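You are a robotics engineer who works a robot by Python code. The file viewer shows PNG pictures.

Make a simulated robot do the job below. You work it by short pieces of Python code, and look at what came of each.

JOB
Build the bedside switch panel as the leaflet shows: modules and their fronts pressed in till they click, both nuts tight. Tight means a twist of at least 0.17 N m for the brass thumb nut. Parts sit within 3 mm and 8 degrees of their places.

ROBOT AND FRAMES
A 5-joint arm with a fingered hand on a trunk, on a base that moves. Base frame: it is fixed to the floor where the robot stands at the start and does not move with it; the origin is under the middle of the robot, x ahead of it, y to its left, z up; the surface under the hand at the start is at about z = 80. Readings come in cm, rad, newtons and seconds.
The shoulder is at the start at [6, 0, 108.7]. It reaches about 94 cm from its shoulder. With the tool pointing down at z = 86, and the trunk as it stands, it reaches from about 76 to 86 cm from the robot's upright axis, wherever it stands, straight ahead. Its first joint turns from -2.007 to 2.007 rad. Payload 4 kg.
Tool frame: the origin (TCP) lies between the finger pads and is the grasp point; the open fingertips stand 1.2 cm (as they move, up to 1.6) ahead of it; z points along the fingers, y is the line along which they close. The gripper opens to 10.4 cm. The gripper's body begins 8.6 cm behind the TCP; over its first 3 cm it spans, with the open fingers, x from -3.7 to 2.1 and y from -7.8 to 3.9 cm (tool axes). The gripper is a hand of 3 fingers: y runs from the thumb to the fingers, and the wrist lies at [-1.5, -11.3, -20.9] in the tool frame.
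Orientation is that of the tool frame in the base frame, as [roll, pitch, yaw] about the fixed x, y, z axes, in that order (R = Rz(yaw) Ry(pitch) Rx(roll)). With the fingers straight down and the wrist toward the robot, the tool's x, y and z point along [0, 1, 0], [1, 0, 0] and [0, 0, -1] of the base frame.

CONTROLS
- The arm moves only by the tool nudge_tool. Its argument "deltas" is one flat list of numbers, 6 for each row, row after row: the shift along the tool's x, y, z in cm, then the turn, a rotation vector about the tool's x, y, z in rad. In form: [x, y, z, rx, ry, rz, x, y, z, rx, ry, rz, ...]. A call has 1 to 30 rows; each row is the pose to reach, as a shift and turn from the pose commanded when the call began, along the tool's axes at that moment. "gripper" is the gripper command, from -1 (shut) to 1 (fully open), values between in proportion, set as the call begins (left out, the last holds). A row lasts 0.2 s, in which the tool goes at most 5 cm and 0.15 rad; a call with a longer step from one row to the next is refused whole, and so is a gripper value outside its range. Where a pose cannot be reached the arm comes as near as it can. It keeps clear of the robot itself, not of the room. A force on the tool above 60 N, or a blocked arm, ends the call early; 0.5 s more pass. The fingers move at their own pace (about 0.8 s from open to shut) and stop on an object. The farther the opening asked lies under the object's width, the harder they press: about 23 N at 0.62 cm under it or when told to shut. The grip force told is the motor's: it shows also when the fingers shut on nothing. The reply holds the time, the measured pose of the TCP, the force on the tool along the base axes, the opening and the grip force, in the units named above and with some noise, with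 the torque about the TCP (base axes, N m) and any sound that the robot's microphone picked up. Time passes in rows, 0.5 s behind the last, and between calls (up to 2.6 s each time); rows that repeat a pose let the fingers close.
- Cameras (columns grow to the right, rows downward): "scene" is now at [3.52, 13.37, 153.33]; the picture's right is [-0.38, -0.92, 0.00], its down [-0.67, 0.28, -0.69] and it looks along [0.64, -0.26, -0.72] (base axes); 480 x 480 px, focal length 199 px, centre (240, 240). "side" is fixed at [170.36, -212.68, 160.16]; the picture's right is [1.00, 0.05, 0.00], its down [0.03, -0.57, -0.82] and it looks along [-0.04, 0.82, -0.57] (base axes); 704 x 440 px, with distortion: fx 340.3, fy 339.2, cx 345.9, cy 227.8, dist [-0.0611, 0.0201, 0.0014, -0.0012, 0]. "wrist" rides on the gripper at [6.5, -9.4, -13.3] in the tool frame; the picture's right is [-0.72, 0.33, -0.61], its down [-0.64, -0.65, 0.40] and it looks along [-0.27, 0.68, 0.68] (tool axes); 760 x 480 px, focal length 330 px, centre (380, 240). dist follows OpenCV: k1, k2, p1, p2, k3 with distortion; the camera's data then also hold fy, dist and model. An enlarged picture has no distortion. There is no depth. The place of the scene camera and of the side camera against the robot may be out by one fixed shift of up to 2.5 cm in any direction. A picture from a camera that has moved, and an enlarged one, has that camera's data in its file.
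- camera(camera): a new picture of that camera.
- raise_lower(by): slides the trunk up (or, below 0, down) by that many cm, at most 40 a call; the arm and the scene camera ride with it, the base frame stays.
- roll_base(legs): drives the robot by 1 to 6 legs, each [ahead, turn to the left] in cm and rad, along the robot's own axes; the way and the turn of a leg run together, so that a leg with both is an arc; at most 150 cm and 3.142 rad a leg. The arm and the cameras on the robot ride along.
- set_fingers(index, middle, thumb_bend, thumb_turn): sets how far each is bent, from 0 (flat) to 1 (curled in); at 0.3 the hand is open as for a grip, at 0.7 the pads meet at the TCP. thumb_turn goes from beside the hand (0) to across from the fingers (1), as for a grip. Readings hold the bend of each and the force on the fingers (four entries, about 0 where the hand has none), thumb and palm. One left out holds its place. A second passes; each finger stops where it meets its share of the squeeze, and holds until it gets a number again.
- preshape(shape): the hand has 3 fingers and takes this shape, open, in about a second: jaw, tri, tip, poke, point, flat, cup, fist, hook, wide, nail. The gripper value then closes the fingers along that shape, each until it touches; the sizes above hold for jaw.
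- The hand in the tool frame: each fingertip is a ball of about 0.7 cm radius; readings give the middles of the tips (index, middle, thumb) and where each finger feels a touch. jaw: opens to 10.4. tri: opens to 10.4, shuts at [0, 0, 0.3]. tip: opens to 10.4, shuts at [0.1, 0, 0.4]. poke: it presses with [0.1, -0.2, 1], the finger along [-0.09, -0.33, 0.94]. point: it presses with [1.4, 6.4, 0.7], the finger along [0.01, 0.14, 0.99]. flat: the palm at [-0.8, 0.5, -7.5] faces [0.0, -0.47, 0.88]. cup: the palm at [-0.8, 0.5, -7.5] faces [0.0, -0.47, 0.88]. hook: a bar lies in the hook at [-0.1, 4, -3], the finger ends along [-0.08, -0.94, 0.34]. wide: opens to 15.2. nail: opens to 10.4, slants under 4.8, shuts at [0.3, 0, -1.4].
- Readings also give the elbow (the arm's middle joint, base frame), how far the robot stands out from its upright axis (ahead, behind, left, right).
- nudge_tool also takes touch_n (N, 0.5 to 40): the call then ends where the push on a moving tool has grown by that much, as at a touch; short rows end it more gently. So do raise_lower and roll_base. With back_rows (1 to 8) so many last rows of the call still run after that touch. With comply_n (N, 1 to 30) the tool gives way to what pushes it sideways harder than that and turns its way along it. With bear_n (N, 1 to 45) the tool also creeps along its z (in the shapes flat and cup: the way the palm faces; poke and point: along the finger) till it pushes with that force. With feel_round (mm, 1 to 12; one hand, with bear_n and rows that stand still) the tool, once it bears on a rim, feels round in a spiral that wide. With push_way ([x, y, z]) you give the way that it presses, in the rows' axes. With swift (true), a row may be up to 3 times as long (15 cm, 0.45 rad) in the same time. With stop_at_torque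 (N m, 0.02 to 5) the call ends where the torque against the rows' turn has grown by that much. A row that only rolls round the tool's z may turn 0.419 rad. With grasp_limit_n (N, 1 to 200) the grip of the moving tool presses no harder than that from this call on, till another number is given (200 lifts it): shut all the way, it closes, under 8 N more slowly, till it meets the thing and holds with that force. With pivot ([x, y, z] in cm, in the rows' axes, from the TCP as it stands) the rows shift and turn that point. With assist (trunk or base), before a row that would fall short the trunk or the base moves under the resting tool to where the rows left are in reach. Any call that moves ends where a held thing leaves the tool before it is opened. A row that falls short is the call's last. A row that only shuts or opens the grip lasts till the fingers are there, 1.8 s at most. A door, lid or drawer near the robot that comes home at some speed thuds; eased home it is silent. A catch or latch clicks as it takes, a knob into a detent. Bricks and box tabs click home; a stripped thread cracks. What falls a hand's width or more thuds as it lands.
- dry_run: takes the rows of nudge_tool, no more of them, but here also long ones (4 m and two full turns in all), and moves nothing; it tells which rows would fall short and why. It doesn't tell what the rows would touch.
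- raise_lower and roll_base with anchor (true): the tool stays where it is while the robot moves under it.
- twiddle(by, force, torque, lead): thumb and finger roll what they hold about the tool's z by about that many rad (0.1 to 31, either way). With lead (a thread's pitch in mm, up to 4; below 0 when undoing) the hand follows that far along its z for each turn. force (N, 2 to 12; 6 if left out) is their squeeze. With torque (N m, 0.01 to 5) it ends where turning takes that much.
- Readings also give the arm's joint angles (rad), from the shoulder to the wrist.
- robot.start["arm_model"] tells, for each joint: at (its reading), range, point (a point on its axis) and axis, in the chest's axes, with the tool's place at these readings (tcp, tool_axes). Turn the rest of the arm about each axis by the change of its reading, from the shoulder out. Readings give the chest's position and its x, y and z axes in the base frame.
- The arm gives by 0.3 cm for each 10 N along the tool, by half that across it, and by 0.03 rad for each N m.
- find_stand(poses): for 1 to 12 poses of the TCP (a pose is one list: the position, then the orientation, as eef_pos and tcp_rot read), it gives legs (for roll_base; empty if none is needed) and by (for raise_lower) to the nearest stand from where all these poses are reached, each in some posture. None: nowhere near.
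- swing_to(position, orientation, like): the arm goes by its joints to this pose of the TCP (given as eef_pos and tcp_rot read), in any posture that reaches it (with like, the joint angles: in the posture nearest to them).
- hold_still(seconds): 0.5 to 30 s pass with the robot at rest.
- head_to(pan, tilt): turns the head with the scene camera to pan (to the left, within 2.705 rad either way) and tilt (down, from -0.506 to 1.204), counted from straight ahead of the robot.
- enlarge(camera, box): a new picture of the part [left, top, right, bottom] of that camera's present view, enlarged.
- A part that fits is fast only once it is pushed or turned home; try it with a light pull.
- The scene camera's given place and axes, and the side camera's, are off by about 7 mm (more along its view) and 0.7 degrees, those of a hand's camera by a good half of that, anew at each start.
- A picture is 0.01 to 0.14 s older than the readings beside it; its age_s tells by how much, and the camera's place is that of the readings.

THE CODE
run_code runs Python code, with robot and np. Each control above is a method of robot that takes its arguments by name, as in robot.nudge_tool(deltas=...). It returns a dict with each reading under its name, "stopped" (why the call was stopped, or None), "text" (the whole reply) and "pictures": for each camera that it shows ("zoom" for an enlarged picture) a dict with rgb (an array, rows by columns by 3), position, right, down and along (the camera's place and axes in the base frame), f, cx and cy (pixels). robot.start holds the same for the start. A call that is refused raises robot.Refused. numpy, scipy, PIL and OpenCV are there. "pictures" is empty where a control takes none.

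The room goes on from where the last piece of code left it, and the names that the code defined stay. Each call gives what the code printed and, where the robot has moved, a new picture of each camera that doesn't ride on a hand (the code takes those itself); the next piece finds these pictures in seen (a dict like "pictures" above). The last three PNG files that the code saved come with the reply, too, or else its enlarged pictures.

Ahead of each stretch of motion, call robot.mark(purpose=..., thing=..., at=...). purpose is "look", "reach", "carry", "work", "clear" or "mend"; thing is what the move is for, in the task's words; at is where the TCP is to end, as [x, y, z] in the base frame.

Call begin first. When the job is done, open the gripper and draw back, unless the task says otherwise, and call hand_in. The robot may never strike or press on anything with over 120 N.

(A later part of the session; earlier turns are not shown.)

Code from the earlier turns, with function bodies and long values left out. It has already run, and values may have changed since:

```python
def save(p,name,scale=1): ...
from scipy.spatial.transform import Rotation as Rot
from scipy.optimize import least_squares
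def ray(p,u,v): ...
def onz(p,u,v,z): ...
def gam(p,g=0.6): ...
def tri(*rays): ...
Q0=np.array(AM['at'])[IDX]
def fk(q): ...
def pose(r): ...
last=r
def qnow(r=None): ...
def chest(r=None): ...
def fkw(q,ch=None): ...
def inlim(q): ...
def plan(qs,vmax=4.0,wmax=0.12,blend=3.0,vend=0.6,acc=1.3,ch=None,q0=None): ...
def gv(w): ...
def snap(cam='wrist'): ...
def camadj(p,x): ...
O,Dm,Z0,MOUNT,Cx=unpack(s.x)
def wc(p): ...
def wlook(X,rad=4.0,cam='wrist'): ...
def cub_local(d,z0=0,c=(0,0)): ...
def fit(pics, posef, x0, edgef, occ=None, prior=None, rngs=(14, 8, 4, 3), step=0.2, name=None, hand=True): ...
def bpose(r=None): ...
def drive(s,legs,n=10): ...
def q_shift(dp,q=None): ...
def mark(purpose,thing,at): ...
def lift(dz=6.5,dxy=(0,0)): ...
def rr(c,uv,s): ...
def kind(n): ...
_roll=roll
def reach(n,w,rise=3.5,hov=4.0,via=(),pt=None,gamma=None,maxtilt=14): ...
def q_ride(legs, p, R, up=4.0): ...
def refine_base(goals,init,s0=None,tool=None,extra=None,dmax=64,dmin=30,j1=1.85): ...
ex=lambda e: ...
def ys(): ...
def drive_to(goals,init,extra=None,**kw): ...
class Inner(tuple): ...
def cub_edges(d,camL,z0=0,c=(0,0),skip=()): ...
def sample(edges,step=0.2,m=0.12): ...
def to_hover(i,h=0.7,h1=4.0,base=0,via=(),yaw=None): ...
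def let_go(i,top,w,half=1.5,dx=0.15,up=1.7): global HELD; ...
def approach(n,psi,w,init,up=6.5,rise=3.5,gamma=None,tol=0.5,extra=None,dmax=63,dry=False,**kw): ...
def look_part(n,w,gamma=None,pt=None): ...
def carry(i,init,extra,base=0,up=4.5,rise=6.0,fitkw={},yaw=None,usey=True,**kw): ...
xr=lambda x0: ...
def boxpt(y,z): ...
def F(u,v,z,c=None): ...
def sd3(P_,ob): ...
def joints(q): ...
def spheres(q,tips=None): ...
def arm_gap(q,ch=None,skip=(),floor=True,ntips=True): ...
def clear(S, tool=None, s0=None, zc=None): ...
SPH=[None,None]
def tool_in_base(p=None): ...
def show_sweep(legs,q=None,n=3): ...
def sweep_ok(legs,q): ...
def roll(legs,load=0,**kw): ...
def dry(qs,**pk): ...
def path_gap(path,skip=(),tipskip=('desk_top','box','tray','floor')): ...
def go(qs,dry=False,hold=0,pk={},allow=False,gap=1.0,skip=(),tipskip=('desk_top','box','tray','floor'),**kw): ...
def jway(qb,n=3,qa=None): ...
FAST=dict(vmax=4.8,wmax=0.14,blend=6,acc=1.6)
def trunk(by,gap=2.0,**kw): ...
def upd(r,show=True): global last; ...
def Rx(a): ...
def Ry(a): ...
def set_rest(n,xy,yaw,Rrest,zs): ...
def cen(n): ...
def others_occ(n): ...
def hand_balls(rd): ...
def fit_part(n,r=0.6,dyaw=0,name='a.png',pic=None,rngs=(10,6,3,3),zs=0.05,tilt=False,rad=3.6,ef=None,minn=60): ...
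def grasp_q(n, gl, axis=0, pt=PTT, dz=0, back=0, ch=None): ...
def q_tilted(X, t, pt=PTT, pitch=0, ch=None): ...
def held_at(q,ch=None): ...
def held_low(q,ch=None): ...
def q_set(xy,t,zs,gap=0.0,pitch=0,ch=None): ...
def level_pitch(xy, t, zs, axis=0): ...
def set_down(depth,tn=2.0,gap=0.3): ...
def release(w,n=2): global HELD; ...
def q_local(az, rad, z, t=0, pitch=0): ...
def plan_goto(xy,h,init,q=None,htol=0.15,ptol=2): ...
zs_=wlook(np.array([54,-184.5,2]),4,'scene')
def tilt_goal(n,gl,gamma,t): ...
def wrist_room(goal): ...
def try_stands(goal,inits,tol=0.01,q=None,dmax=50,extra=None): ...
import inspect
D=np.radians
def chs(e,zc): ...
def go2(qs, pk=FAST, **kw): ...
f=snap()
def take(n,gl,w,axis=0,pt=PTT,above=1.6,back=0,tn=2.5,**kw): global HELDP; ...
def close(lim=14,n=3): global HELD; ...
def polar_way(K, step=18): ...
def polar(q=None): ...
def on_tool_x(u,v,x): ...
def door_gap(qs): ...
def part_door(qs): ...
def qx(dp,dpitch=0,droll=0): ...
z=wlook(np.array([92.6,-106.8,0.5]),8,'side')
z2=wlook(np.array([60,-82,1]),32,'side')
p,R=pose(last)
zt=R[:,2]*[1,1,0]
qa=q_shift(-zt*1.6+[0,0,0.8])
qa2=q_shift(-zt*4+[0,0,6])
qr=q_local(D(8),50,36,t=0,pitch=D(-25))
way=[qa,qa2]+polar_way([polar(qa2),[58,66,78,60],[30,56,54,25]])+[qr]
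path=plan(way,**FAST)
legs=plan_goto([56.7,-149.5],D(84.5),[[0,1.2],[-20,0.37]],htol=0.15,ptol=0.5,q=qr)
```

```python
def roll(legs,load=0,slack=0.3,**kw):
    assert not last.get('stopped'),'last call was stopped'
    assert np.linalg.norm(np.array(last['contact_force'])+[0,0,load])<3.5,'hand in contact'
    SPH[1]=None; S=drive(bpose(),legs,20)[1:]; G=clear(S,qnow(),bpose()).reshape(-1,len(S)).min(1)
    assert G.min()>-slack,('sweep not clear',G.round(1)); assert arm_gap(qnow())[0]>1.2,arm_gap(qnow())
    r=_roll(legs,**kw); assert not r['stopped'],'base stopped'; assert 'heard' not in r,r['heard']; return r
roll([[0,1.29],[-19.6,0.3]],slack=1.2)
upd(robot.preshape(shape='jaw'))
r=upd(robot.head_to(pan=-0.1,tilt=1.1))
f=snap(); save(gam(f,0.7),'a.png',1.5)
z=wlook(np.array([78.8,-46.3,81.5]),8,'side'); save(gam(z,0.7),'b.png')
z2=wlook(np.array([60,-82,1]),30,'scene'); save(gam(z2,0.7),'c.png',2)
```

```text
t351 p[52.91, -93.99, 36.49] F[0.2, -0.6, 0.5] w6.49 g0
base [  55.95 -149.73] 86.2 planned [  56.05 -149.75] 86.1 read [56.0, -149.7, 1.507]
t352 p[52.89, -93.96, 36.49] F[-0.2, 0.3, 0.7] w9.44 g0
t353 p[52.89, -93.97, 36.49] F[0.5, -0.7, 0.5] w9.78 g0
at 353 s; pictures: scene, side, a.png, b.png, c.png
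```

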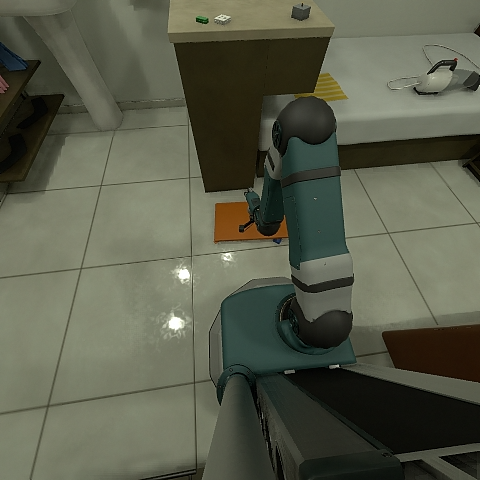

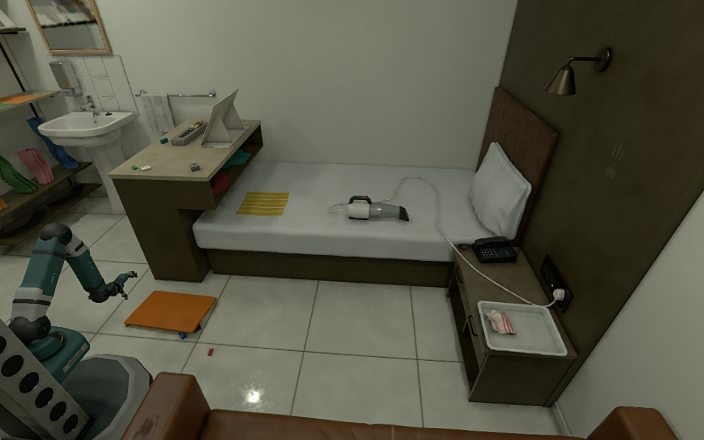

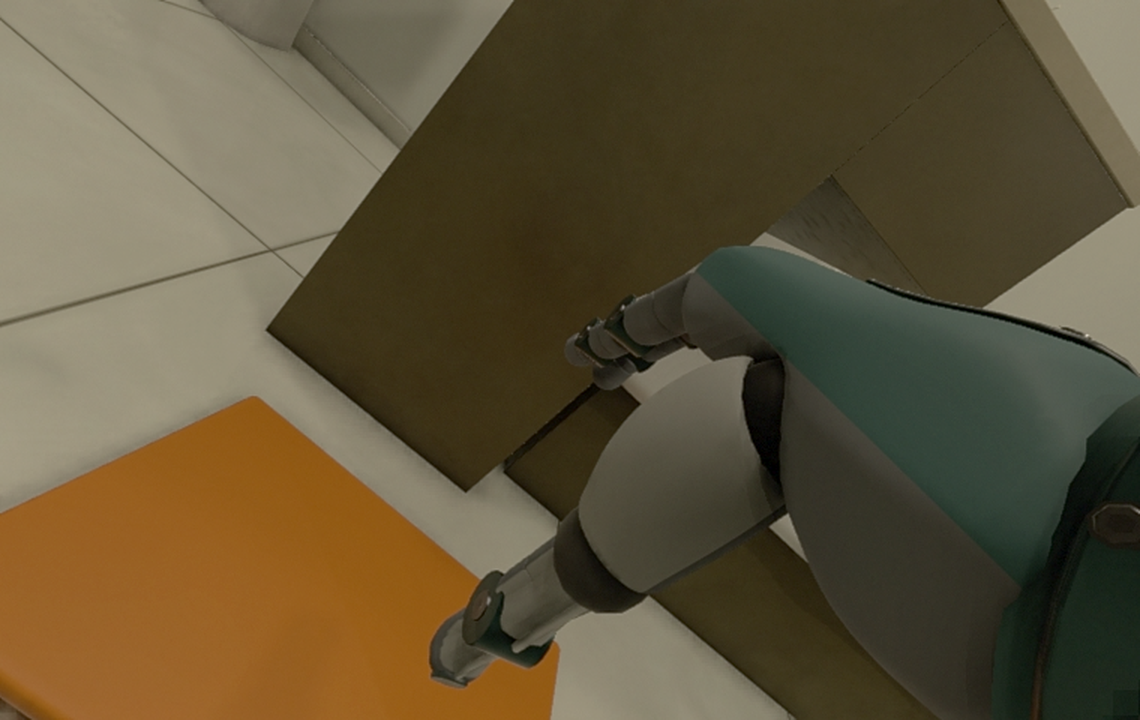

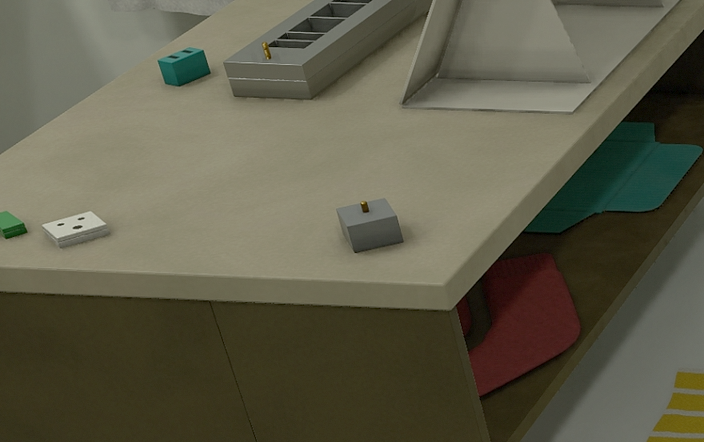

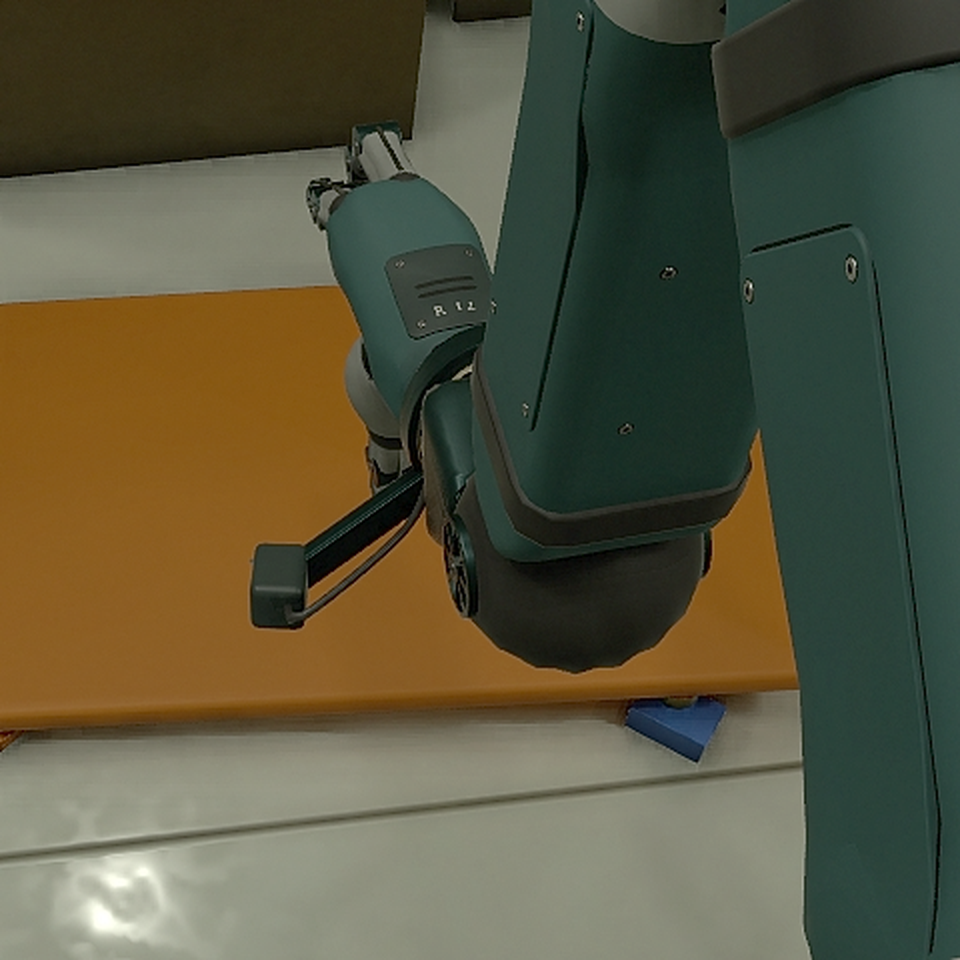

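```python
f_hi=f
def q_slope(X,sig,pt=np.zeros(3),ch=None):
    # hand in the arm's plane, its fingers sloping down by sig, tool point pt at X
    return q_tilted(np.array(X,float),0.0,pt=pt,pitch=-(np.pi/2-sig),ch=ch)
qp=q_slope([61,-99.5,7],D(72)); print(qp.round(2),arm_gap(qp),arm_gap(qp,skip=('tray',)),dry([qp]))
r=go([qp],pk=dict(FAST,vend=0.5),gripper=gv(6.0),gap=0.3)
f_lo=snap(); save(gam(f_lo,0.6),'a.png',1.5)
zs_=wlook(np.array([60,-82,1]),32,'side'); save(gam(zs_,0.7),'b.png',1.5)
z=wlook(np.array([64,-92,1]),9); save(gam(z,0.45),'c.png',1.5)
```

```text
[ 0.07  1.68  1.75 -1.24 -0.  ] (-0.0, 'own base', 'wrist') (-0.0, 'own base', 'wrist') every row is in reach
Traceback (most recent call last):
  File "code140", line 6, in <module>
    r=go([qp],pk=dict(FAST,vend=0.5),gripper=gv(6.0),gap=0.3)
  File "code75", line 8, in go
    assert g[0]>gap,('path too close',g); path+=[path[-1]]*hold; assert len(path)<=30,len(path)
           ^^^^^^^^
AssertionError: ('path too close', (-0.0, 'own base', 'wrist'))
at 353 s; pictures: scene, side
```

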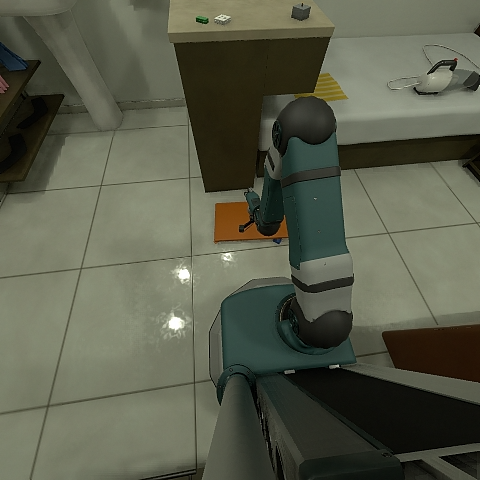

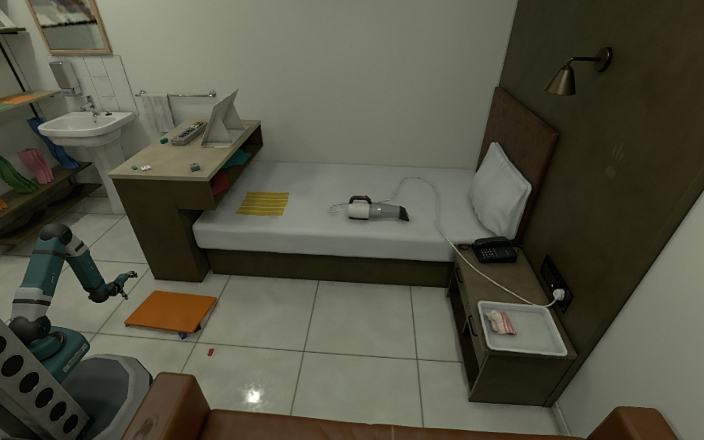

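```python
qp=q_slope([61,-98,7],D(72)); print(arm_gap(qp))
r=go([qp],pk=dict(FAST,vend=0.5),gripper=gv(4.5),gap=0.3)
f_lo=snap(); save(gam(f_lo,0.6),'a.png',1.5)
zs_=wlook(np.array([60,-82,1]),32,'side'); save(gam(zs_,0.7),'b.png',1.5)
z=wlook(np.array([64,-92,1]),9); save(gam(z,0.45),'c.png',1.5)
```

```text
(1.4, 'own base', 'wrist')
t356 p[61.0, -98.05, 6.76] F[0.6, -0.2, -0.8] w4.48 g0
at 356 s; pictures: scene, side, a.png, b.png, c.png
```

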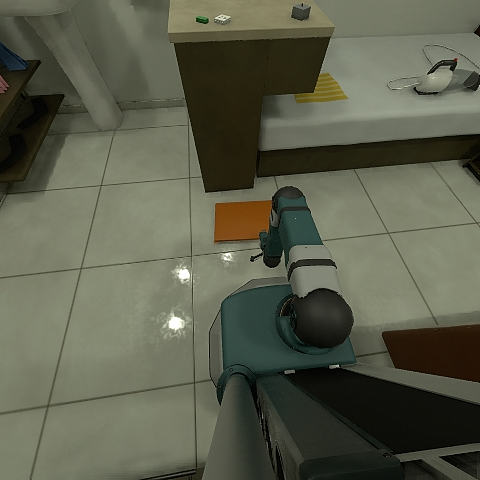

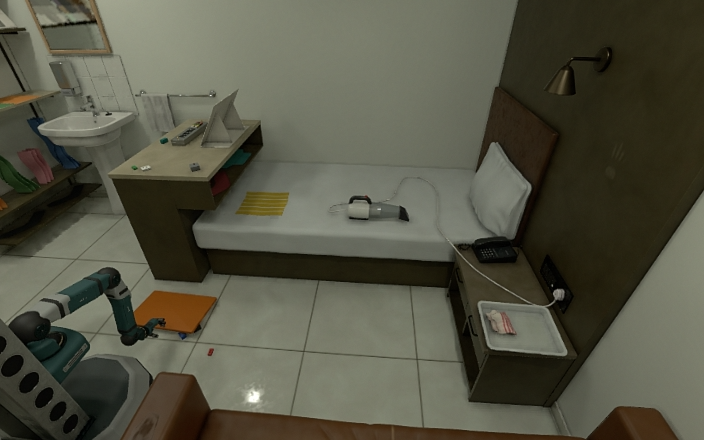

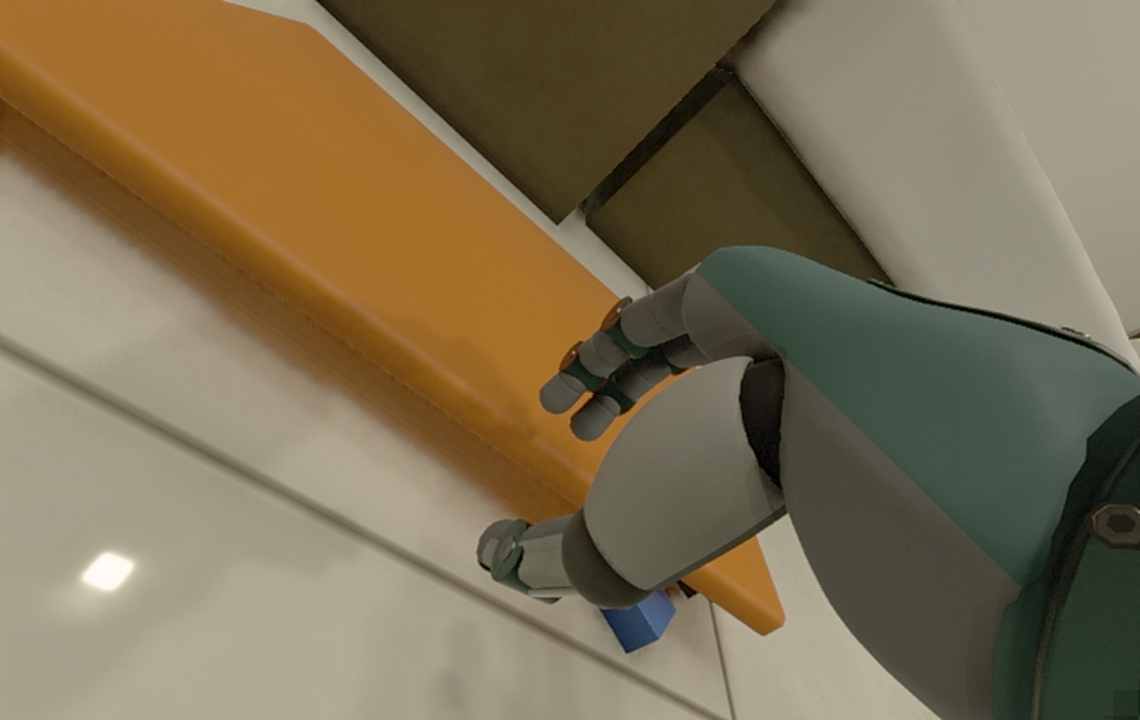

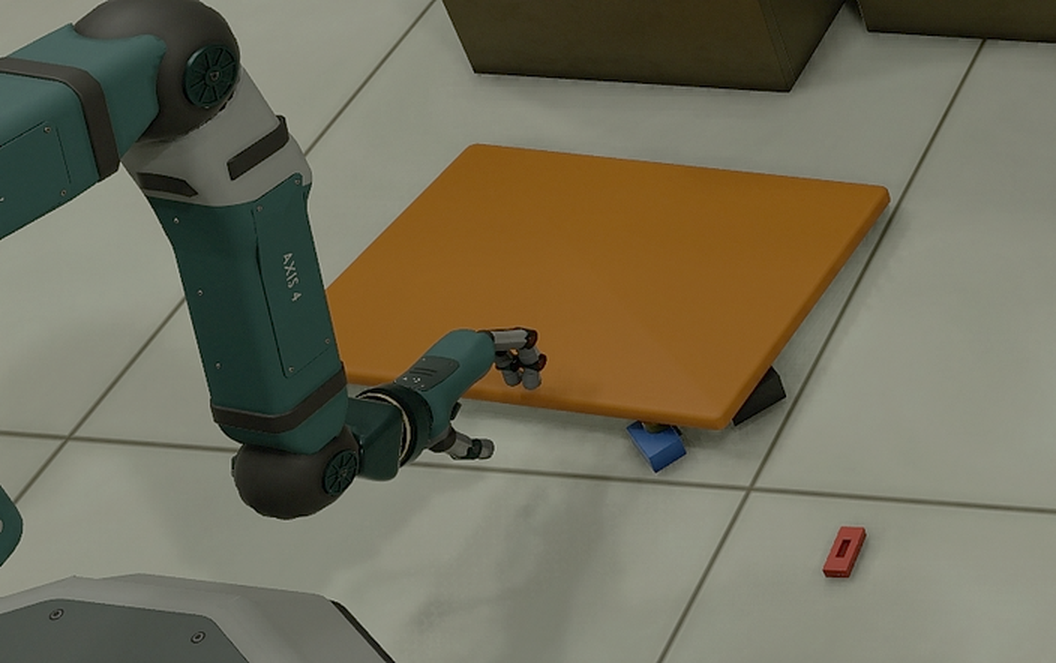

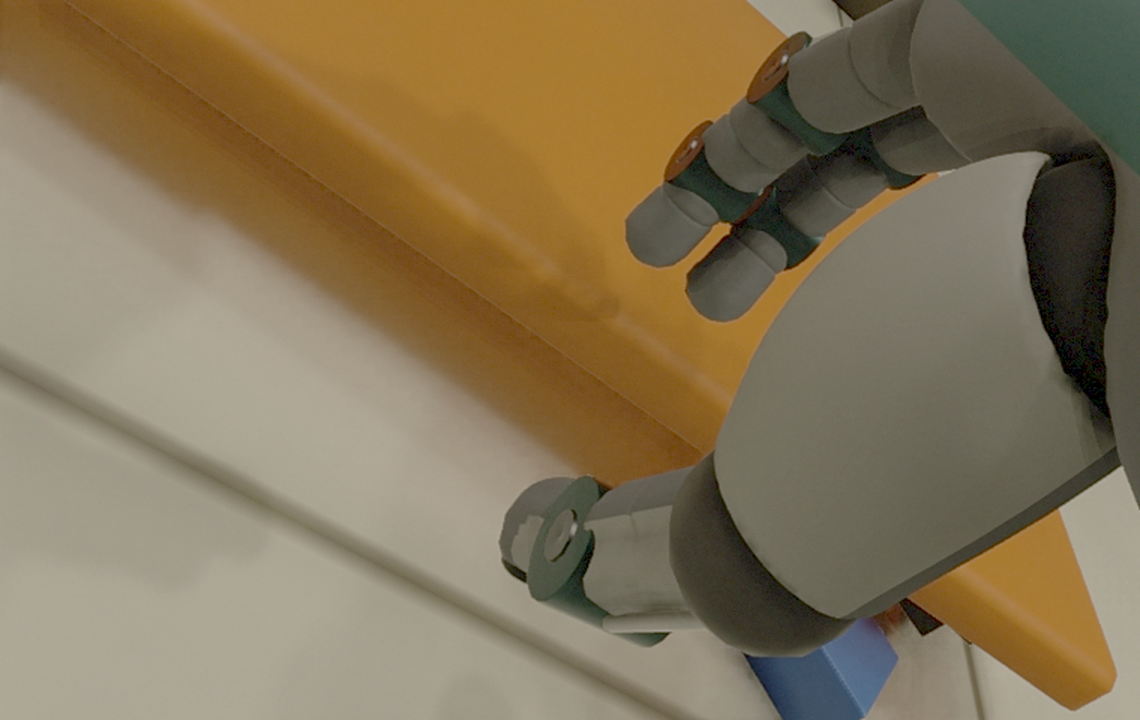

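```python
ch_,cl_,cs_=wc(f_hi),wc(f_lo),camadj(zs_,Cx['D'])
FL=tri(ray(ch_,255/1.5,397/1.5),ray(cl_,312/1.5,24/1.5),ray(cs_,473/1.5,144/1.5)); FR=tri(ray(ch_,560/1.5,646/1.5),ray(cs_,889/1.5,188/1.5)); NR=tri(ray(cl_,785/1.5,620/1.5),ray(cs_,725/1.5,417/1.5)); NRb=tri(ray(cl_,765/1.5,636/1.5),ray(cs_,722/1.5,430/1.5))
for n_,v in (('FL',FL),('FR',FR),('NR',NR),('NRb',NRb)): print(n_,v[0].round(2),np.round(v[1],2))
print('panel',onz(ch_,267/1.5,330/1.5,0),onz(ch_,467/1.5,492/1.5,0),onz(cl_,557/1.5,224/1.5,0))
ex_=FR[0]-FL[0]; ex_/=np.linalg.norm(ex_); ey_=FR[0]-NR[0]; ey_-=ex_*(ey_@ex_); ey_/=np.linalg.norm(ey_); RT0=np.c_[ex_,ey_,np.cross(ex_,ey_)]; TD=[45.2,28.8,1.15]; tT0=(FL[0]+NR[0])/2-RT0[:,2]*TD[2]
def posef(x): return Rot.from_rotvec(x[3:6]).as_matrix()@RT0,tT0+x[:3]
x,info=fit([(f_lo,cl_),(f_hi,ch_)],posef,np.zeros(6),lambda c:cub_edges(TD,c),rngs=(8,5,3),step=0.5,name='a.png',prior=lambda x:np.r_[x[:3]/0.5,x[3:]/0.02])
RT,tT=posef(x); print(x.round(3),info['n'],info['inl']); print((cub_local(TD)@RT.T+tT).round(2))
```

```text
FL [ 38.27 -63.69   1.38] [0.23 0.26 0.47]
FR [ 82.57 -68.29   2.83] [0.44 0.44]
NR [ 79.25 -96.59   4.97] [0.54 0.54]
NRb [ 78.92 -97.09   3.8 ] [0.5 0.5]
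panel [ 31.955 -51.976   0.   ] [ 65.438 -52.734   0.   ] [ 65.076 -52.967   0.   ]
[-0.345  0.109  0.145  0.011 -0.023 -0.018] 285 0.94
[[ 82.59 -68.52   3.65]
 [ 37.79 -63.04   1.22]
 [ 34.2  -91.57   2.99]
 [ 79.   -97.04   5.42]
 [ 82.64 -68.6    2.5 ]
 [ 37.84 -63.12   0.07]
 [ 34.26 -91.64   1.85]
 [ 79.06 -97.12   4.28]]
at 356 s; pictures: a.png
```

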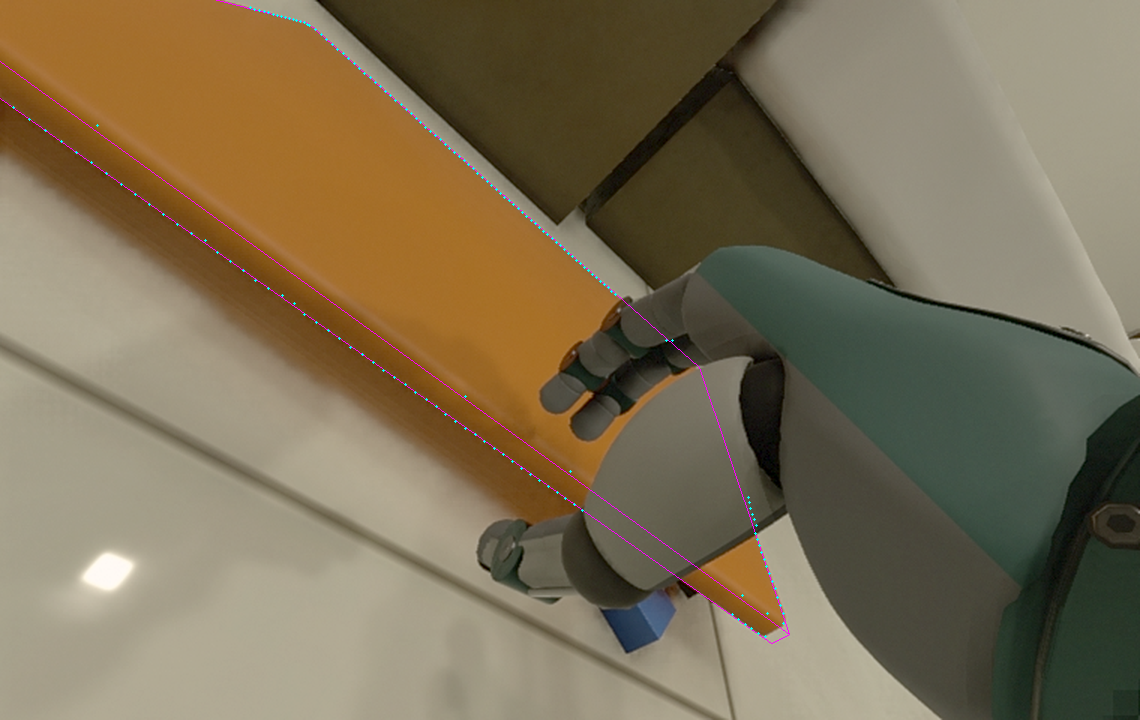

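```python
r=upd(robot.set_fingers(index=0.17,middle=0.17,thumb_bend=0.71)); T=np.array(r['fingertips']); print(T,r['bend'])
U=RT[:,1]*[1,1,0]; U/=np.linalg.norm(U)
def tray_pt(lx,ly,lz): return tT+RT@np.array([lx,ly,lz])
lx=5.0; E0=tray_pt(lx,-TD[1]/2,0); PIV=tray_pt(lx,TD[1]/2,0); print(E0,PIV)
w1=q_slope(np.r_[(E0-U*1.6)[:2],1.9],D(65),pt=T[2]); w2=q_slope(np.r_[(E0+U*1.7)[:2],1.6],D(56),pt=T[2])
for q in (qnow(),w1,w2):
    p,R=fkw(q); print(p.round(1),(((T@R.T+p)-tT)@RT).round(1).tolist(),arm_gap(q,skip=('tray',),ntips=False))
print(dry([w1,w2]))
save(gam(wlook(pose(last)[0],8,'side'),0.7),'a.png',1.5)
```

```text
t357 p[61.01, -98.05, 6.76] F[0.1, 0.1, 0.17] w5.36 g0
[[ 0.74  6.38 -0.09]
 [-1.1   6.29  0.14]
 [ 0.22 -0.5   0.21]] [0.29, 0.28, 0.74, 1.0]
[ 61.613 -94.987   3.329] [ 65.195 -66.465   1.557]
Traceback (most recent call last):
  File "code143", line 5, in <module>
    w1=q_slope(np.r_[(E0-U*1.6)[:2],1.9],D(65),pt=T[2]); w2=q_slope(np.r_[(E0+U*1.7)[:2],1.6],D(56),pt=T[2])
  File "code140", line 4, in q_slope
    return q_tilted(np.array(X,float),0.0,pt=pt,pitch=-(np.pi/2-sig),ch=ch)
  File "code79", line 7, in q_tilted
    q0=qguess(X,ch); q0[4]=t*1.1; q0[3]-=abs(t)*0.5; s=least_squares(f,q0); assert np.linalg.norm(s.fun)<0.02,s.fun; return s.x
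                                                                                   ^^^^^^^^^^^^^^^^^^^^^^^^^^
AssertionError: [ -1.895 -17.579  27.235  -2.443   4.873]
at 357 s; pictures: scene, side
```

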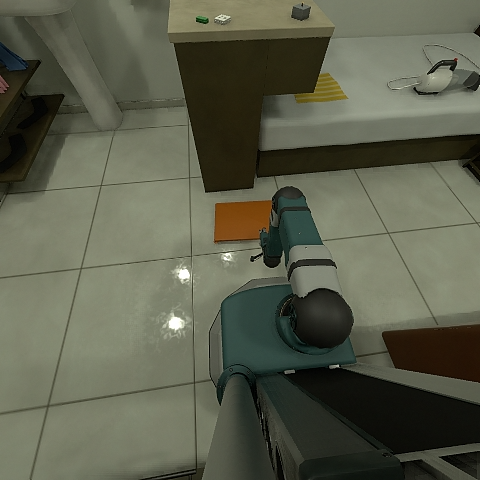

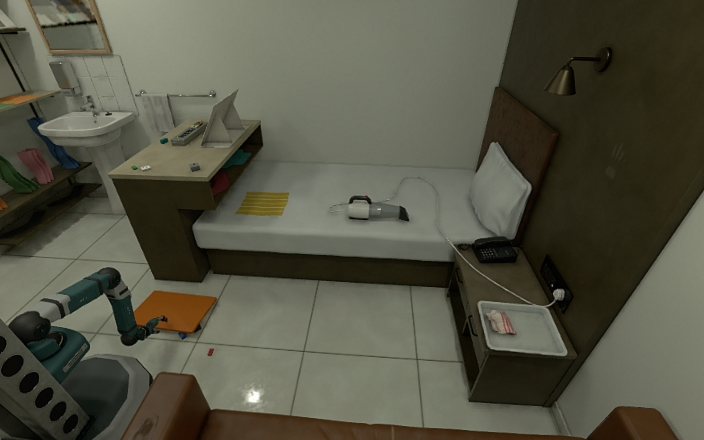

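```python
SUM0=Q0[1]+Q0[2]+Q0[3]
def q_slope(X,sig,pt=np.zeros(3),ch=None,q0=None,roll_=0.0):
    ch=ch or chest(); q0=qnow() if q0 is None else q0; pt=np.array(pt,float)
    def f(q):
        p,R=fkw(q,ch); return np.r_[p+R@pt-X,30*(q[1]+q[2]+q[3]-SUM0+np.pi/2-sig),30*(q[4]-roll_)]
    s=least_squares(f,q0); assert np.linalg.norm(s.fun)<0.02 and inlim(s.x),(s.fun,s.x); return s.x
r=upd(robot.hold_still(seconds=0.5)); T=np.array(r['fingertips']); print(T,r['bend'])
w1=q_slope(np.r_[(E0-U*1.6)[:2],1.9],D(65),pt=T[2]); w2=q_slope(np.r_[(E0+U*1.7)[:2],1.6],D(56),pt=T[2])
for q in (qnow(),w1,w2):
    p,R=fkw(q); print(p.round(1),(((T@R.T+p)-tT)@RT).round(1).tolist(),arm_gap(q,skip=('tray',),ntips=False))
print(dry([w1,w2]))
save(gam(wlook(pose(last)[0],8,'side'),0.7),'a.png',1.5)
```

```text
t357 p[61.01, -98.05, 6.76] F[0.07, 0.03, 0.4] w6.36 g0
[[ 0.84  7.3  -0.4 ]
 [-1.11  7.5  -0.07]
 [ 0.22 -0.5   0.21]] [0.2, 0.21, 0.75, 1.0]
[ 61.  -98.    6.8] [[-2.1, -15.8, 3.4], [-2.6, -17.7, 2.9], [5.5, -17.7, 3.5]] (-9.8, 'floor', 'palm0')
[ 60.9 -96.5   1.6] [[-2.7, -14.0, -1.5], [-3.2, -15.8, -2.1], [4.9, -15.9, -1.5]] (-14.7, 'floor', 'palm0')
[ 61.3 -93.2   1.3] [[-2.7, -10.7, -1.3], [-3.2, -12.4, -2.2], [4.9, -12.6, -1.6]] (-14.2, 'floor', 'palm0')
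would fall short: row 2, 3, 4, 5, 6 (row 2: the arm can't take that pose from this posture; short by 2.0 cm and 0.052 rad; no clear posture reaches the last pose from here; with assist the robot looks for a place from which the rows are in reach)
at 357 s; pictures: scene, side, a.png
```

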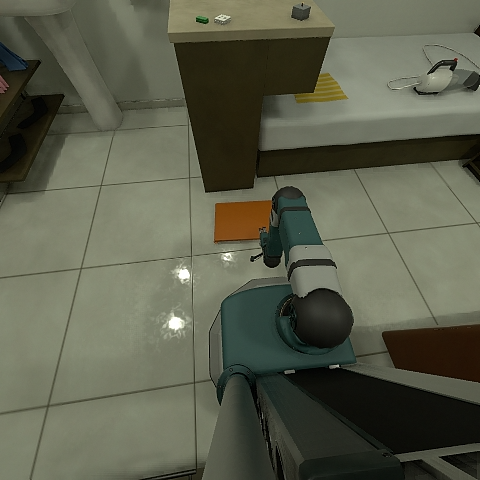

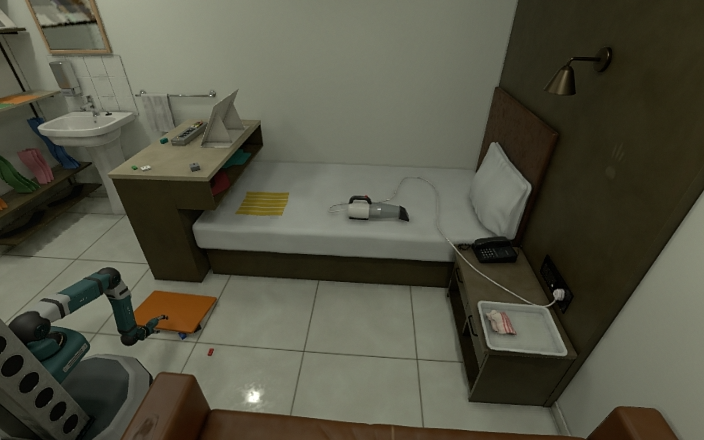

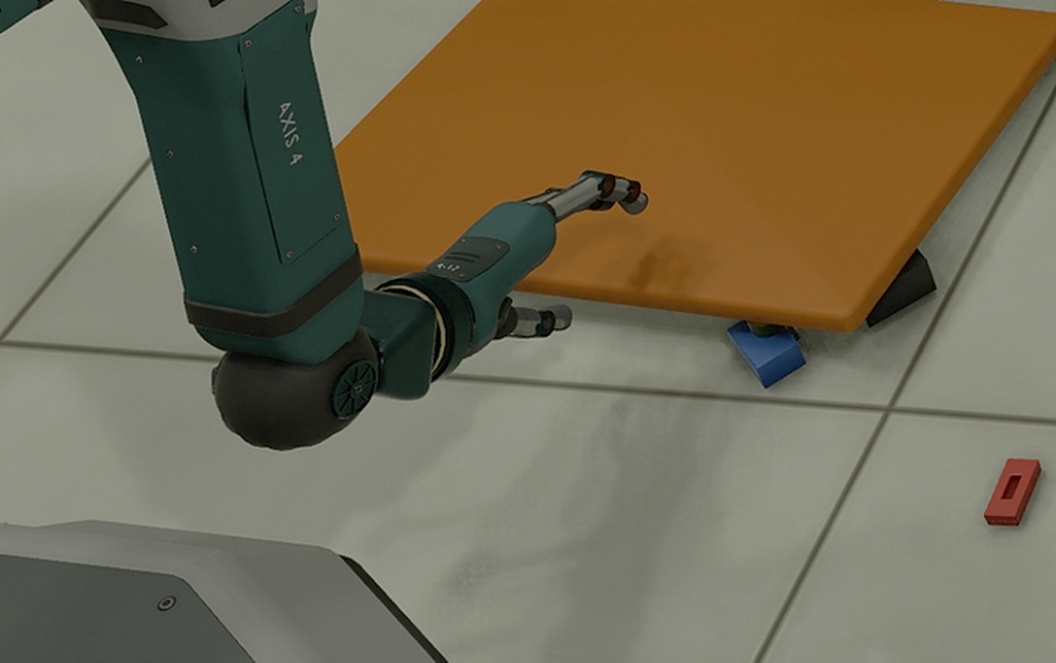

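```python
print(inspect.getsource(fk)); 
import types
used=set()
for k,v in list(globals().items()):
    if isinstance(v,types.FunctionType):
        def nm(c):
            s=set(c.co_names)
            for k_ in c.co_consts:
                if isinstance(k_,types.CodeType): s|=nm(k_)
            return s
        used|=nm(v.__code__)
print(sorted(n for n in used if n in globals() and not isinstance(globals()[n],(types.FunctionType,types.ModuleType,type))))
```

```text
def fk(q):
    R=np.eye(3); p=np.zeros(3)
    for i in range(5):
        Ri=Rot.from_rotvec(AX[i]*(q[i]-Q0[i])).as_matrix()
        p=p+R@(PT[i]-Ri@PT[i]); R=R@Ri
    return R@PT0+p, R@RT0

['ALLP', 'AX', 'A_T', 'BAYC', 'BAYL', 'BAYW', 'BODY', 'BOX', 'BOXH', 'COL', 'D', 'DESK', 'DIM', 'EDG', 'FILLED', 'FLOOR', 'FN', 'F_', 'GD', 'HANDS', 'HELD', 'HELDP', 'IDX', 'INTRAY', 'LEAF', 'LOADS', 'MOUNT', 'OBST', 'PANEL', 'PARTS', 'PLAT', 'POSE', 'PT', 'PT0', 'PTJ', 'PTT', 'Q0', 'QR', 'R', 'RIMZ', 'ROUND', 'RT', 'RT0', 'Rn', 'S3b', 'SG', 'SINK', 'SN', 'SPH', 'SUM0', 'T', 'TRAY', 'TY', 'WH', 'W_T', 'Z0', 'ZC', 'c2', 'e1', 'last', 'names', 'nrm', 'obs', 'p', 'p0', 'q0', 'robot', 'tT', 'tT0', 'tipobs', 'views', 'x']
at 357 s; pictures: none, as the robot has not moved
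```

```python
RT0=Rot.from_matrix(np.array(robot.start['arm_model']['tool_axes']).T).as_matrix()
print(np.degrees(Rot.from_matrix(fkw(qnow())[1]@pose(last)[1].T).as_rotvec()))
def users(n): return [k for k,v in globals().items() if isinstance(v,types.FunctionType) and n in nm(v.__code__)]
print({n:users(n) for n in ('RT','T','tT','R','p','x','Rn','c2','q0','p0')})
KEEP={k:globals()[k] for k in ['AX','A_T','BAYC','BODY','COL','DESK','HANDS','MOUNT','PANEL','PT','PT0','PTJ','PTT','Q0','RT0','SINK','SN','WH','W_T','SUM0','EDG','FN','IDX','SG','D']}
def sane():
    for k,v in KEEP.items(): assert globals()[k] is v,k
w1=q_slope(np.r_[(E0-U*1.6)[:2],1.9],D(65),pt=T[2]); w2=q_slope(np.r_[(E0+U*1.7)[:2],1.6],D(56),pt=T[2])
for q in (qnow(),w1,w2):
    p,R=fkw(q); print(p.round(1),(((T@R.T+p)-tT)@RT).round(1).tolist(),arm_gap(q,skip=('tray',),ntips=False))
print(dry([w1,w2]))
```

```text
[-0.042  0.037  0.027]
{'RT': ['tray_pt'], 'T': ['chest', 'Rtool', 'qguess', 'ik_pose', 'plan', 'rows', 'wristcam', 'hit_cub', 'fit', 'fit_tray', 'place_pose', 'fit_box', 'q_part', 'rel', 'fit_seated', 'coarse', 'clearance', 'descend', 'spheres', 'arm_gap', 'set_rest', 'fit_part', 'take', 'held_low', 'on_tool_x', 'door_gap', 'part_door'], 'tT': ['tray_pt'], 'R': ['on_tool_x'], 'p': ['on_tool_x'], 'x': ['ik_grasp', 'ik_pose', 'ik_p', 'fit', 'minimize', 'plan_base', 'refine_base', 'q_tilted', 'plan_goto', 'q_slope'], 'Rn': ['wristcam'], 'c2': ['on_tool_x'], 'q0': ['qx'], 'p0': ['qx']}
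[ 61.  -98.    6.8] [[4.3, -11.1, 6.4], [6.3, -10.8, 6.0], [4.7, -18.1, 2.9]] (1.4, 'own base', 'wrist')
[ 61.7 -96.2   2.3] [[4.7, -9.3, 2.8], [6.6, -9.0, 2.5], [4.9, -15.9, -1.5]] (1.5, 'own base', 'wrist')
[ 62.1 -93.    2.1] [[4.7, -6.8, 3.6], [6.6, -6.4, 3.4], [4.9, -12.6, -1.6]] (1.5, 'floor', 'thumbIP')
every row is in reach
at 357 s; pictures: scene, side
```

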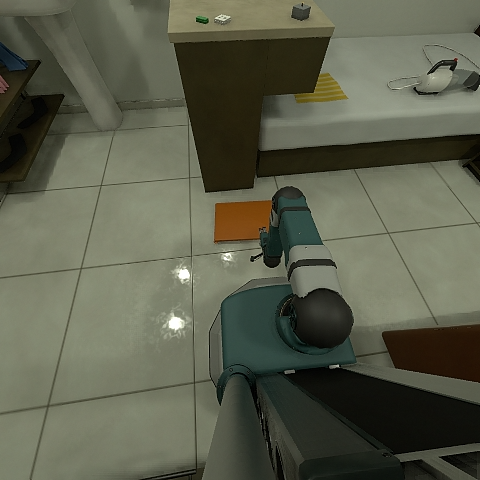

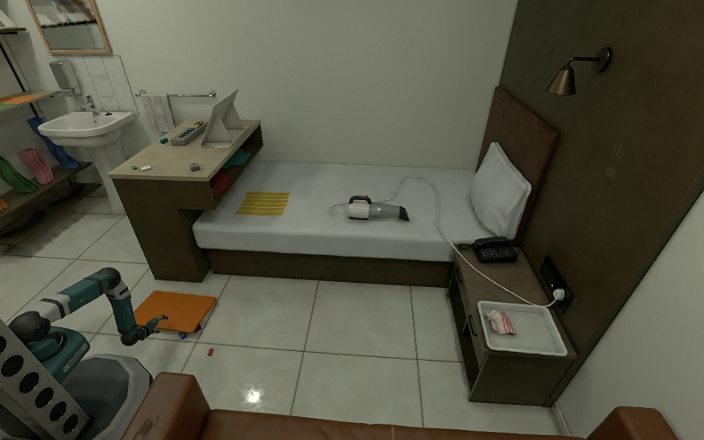

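```python
r=go([w1,w2],pk=dict(vmax=1.2,wmax=0.05,vend=0.25,acc=0.4,blend=1.0),touch_n=2.0,gap=0.3,skip=('tray',)); print(r['fingertips'])
f=snap(); save(gam(f,0.5),'a.png',1.5); save(gam(wlook(pose(last)[0],8,'side'),0.7),'b.png',1.5)
```

```text
t361 p[62.03, -93.05, 2.08] F[-0.2, -0.1, -0.6] w6.95 g0 touch: [None, None, [0.29, -0.79, -2.08]]
[[0.79, 7.64, -0.69], [-1.33, 8.22, -0.08], [0.18, -0.71, 0.22]]
at 361 s; pictures: scene, side, a.png, b.png
```

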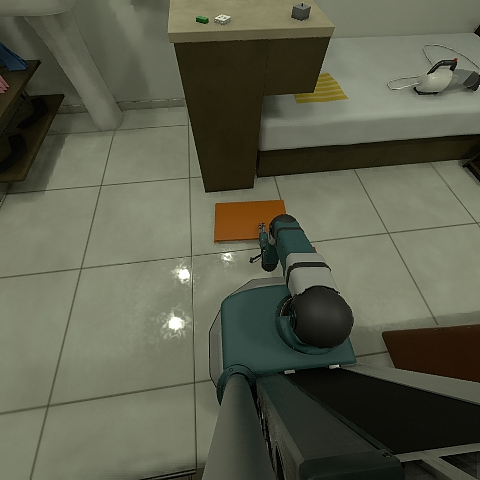

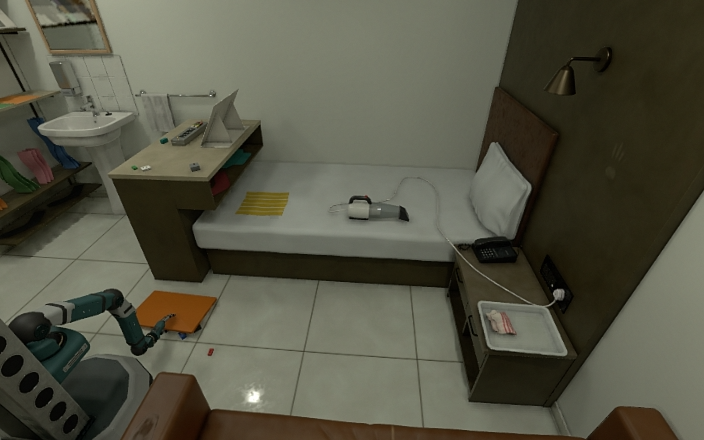

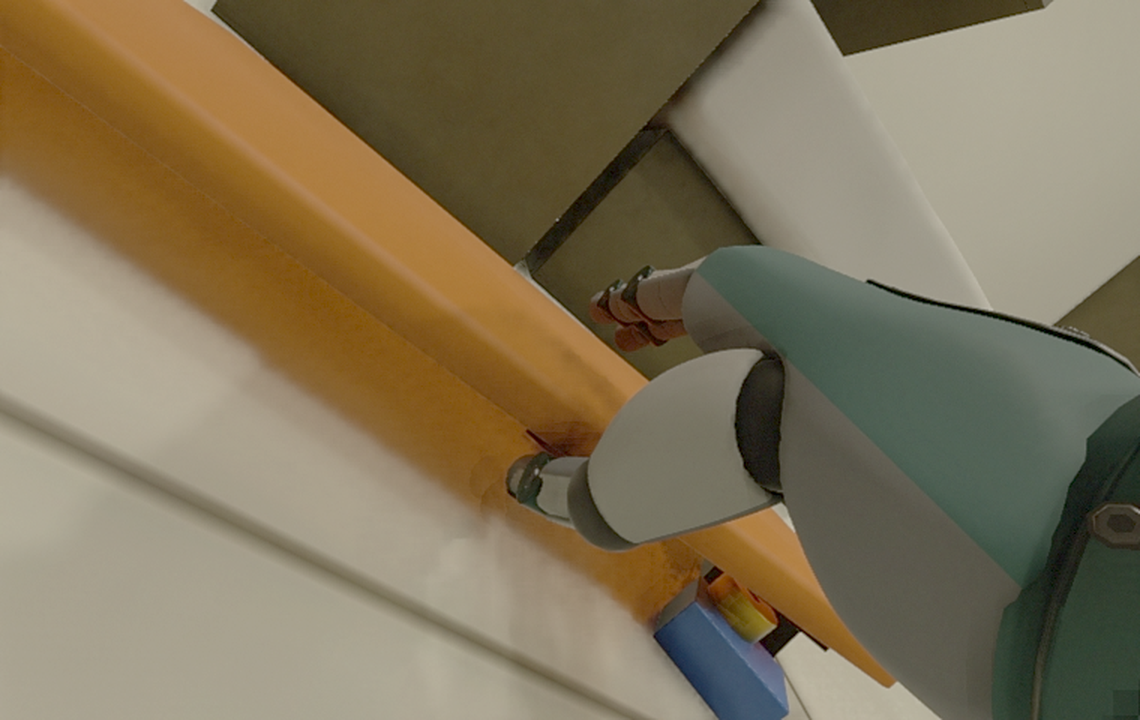

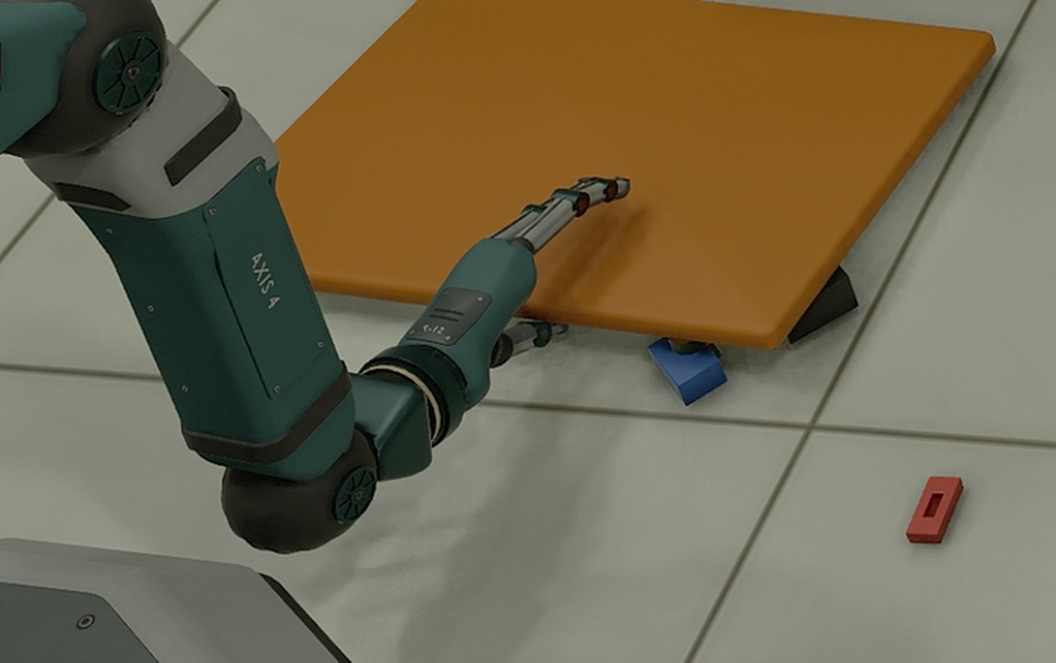

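```python
PC=np.array([0.25,-0.79,-2.08]); p,R=pose(last); C0=p+R@PC; PV=np.r_[PIV[:2],0.8]; d=C0-PV; RAD=np.hypot(d@U,d[2]); th0=np.arctan2(d[2],-d@U); print(C0,RAD,np.degrees(th0))
side_=d-U*(d@U); side_[2]=0
def arc(th,rad=None,pv=None): return (PV if pv is None else pv)+side_+(rad or RAD)*(-np.cos(th)*U+np.sin(th)*np.array([0,0,1.]))
way=[q_slope(arc(D(a_)),D(s_),pt=PC) for a_,s_ in ((10,55),(16,54),(23,54),(31,55),(40,57))]
r=go(way,pk=dict(vmax=1.3,wmax=0.05,vend=0.4,acc=0.25,blend=1.5),gap=0.3,skip=('tray',),hold=2); print(r['fingertips'],r['finger forces'],r['moment'])
f=snap(); save(gam(f,0.6),'a.png',1.5); save(gam(wlook(np.array([60,-82,6]),32,'side'),0.7),'b.png',1.5)
```

```text
[ 61.526 -94.807   3.374] 28.69298360571704 5.146209391095172
t365 p[62.99, -86.5, 17.99] F[0.36, -0.53, -1.75] w6.78 g1 touch: [None, None, [0.51, -0.13, -0.28]]
[[0.79, 7.64, -0.69], [-1.33, 8.22, -0.08], [0.49, -0.44, 0.38]] [0.0, 0.0, 0.0, 0.0, 1.6, 0.0] [-0.01, -0.03, 0.06]
at 366 s; pictures: scene, side, a.png, b.png
```

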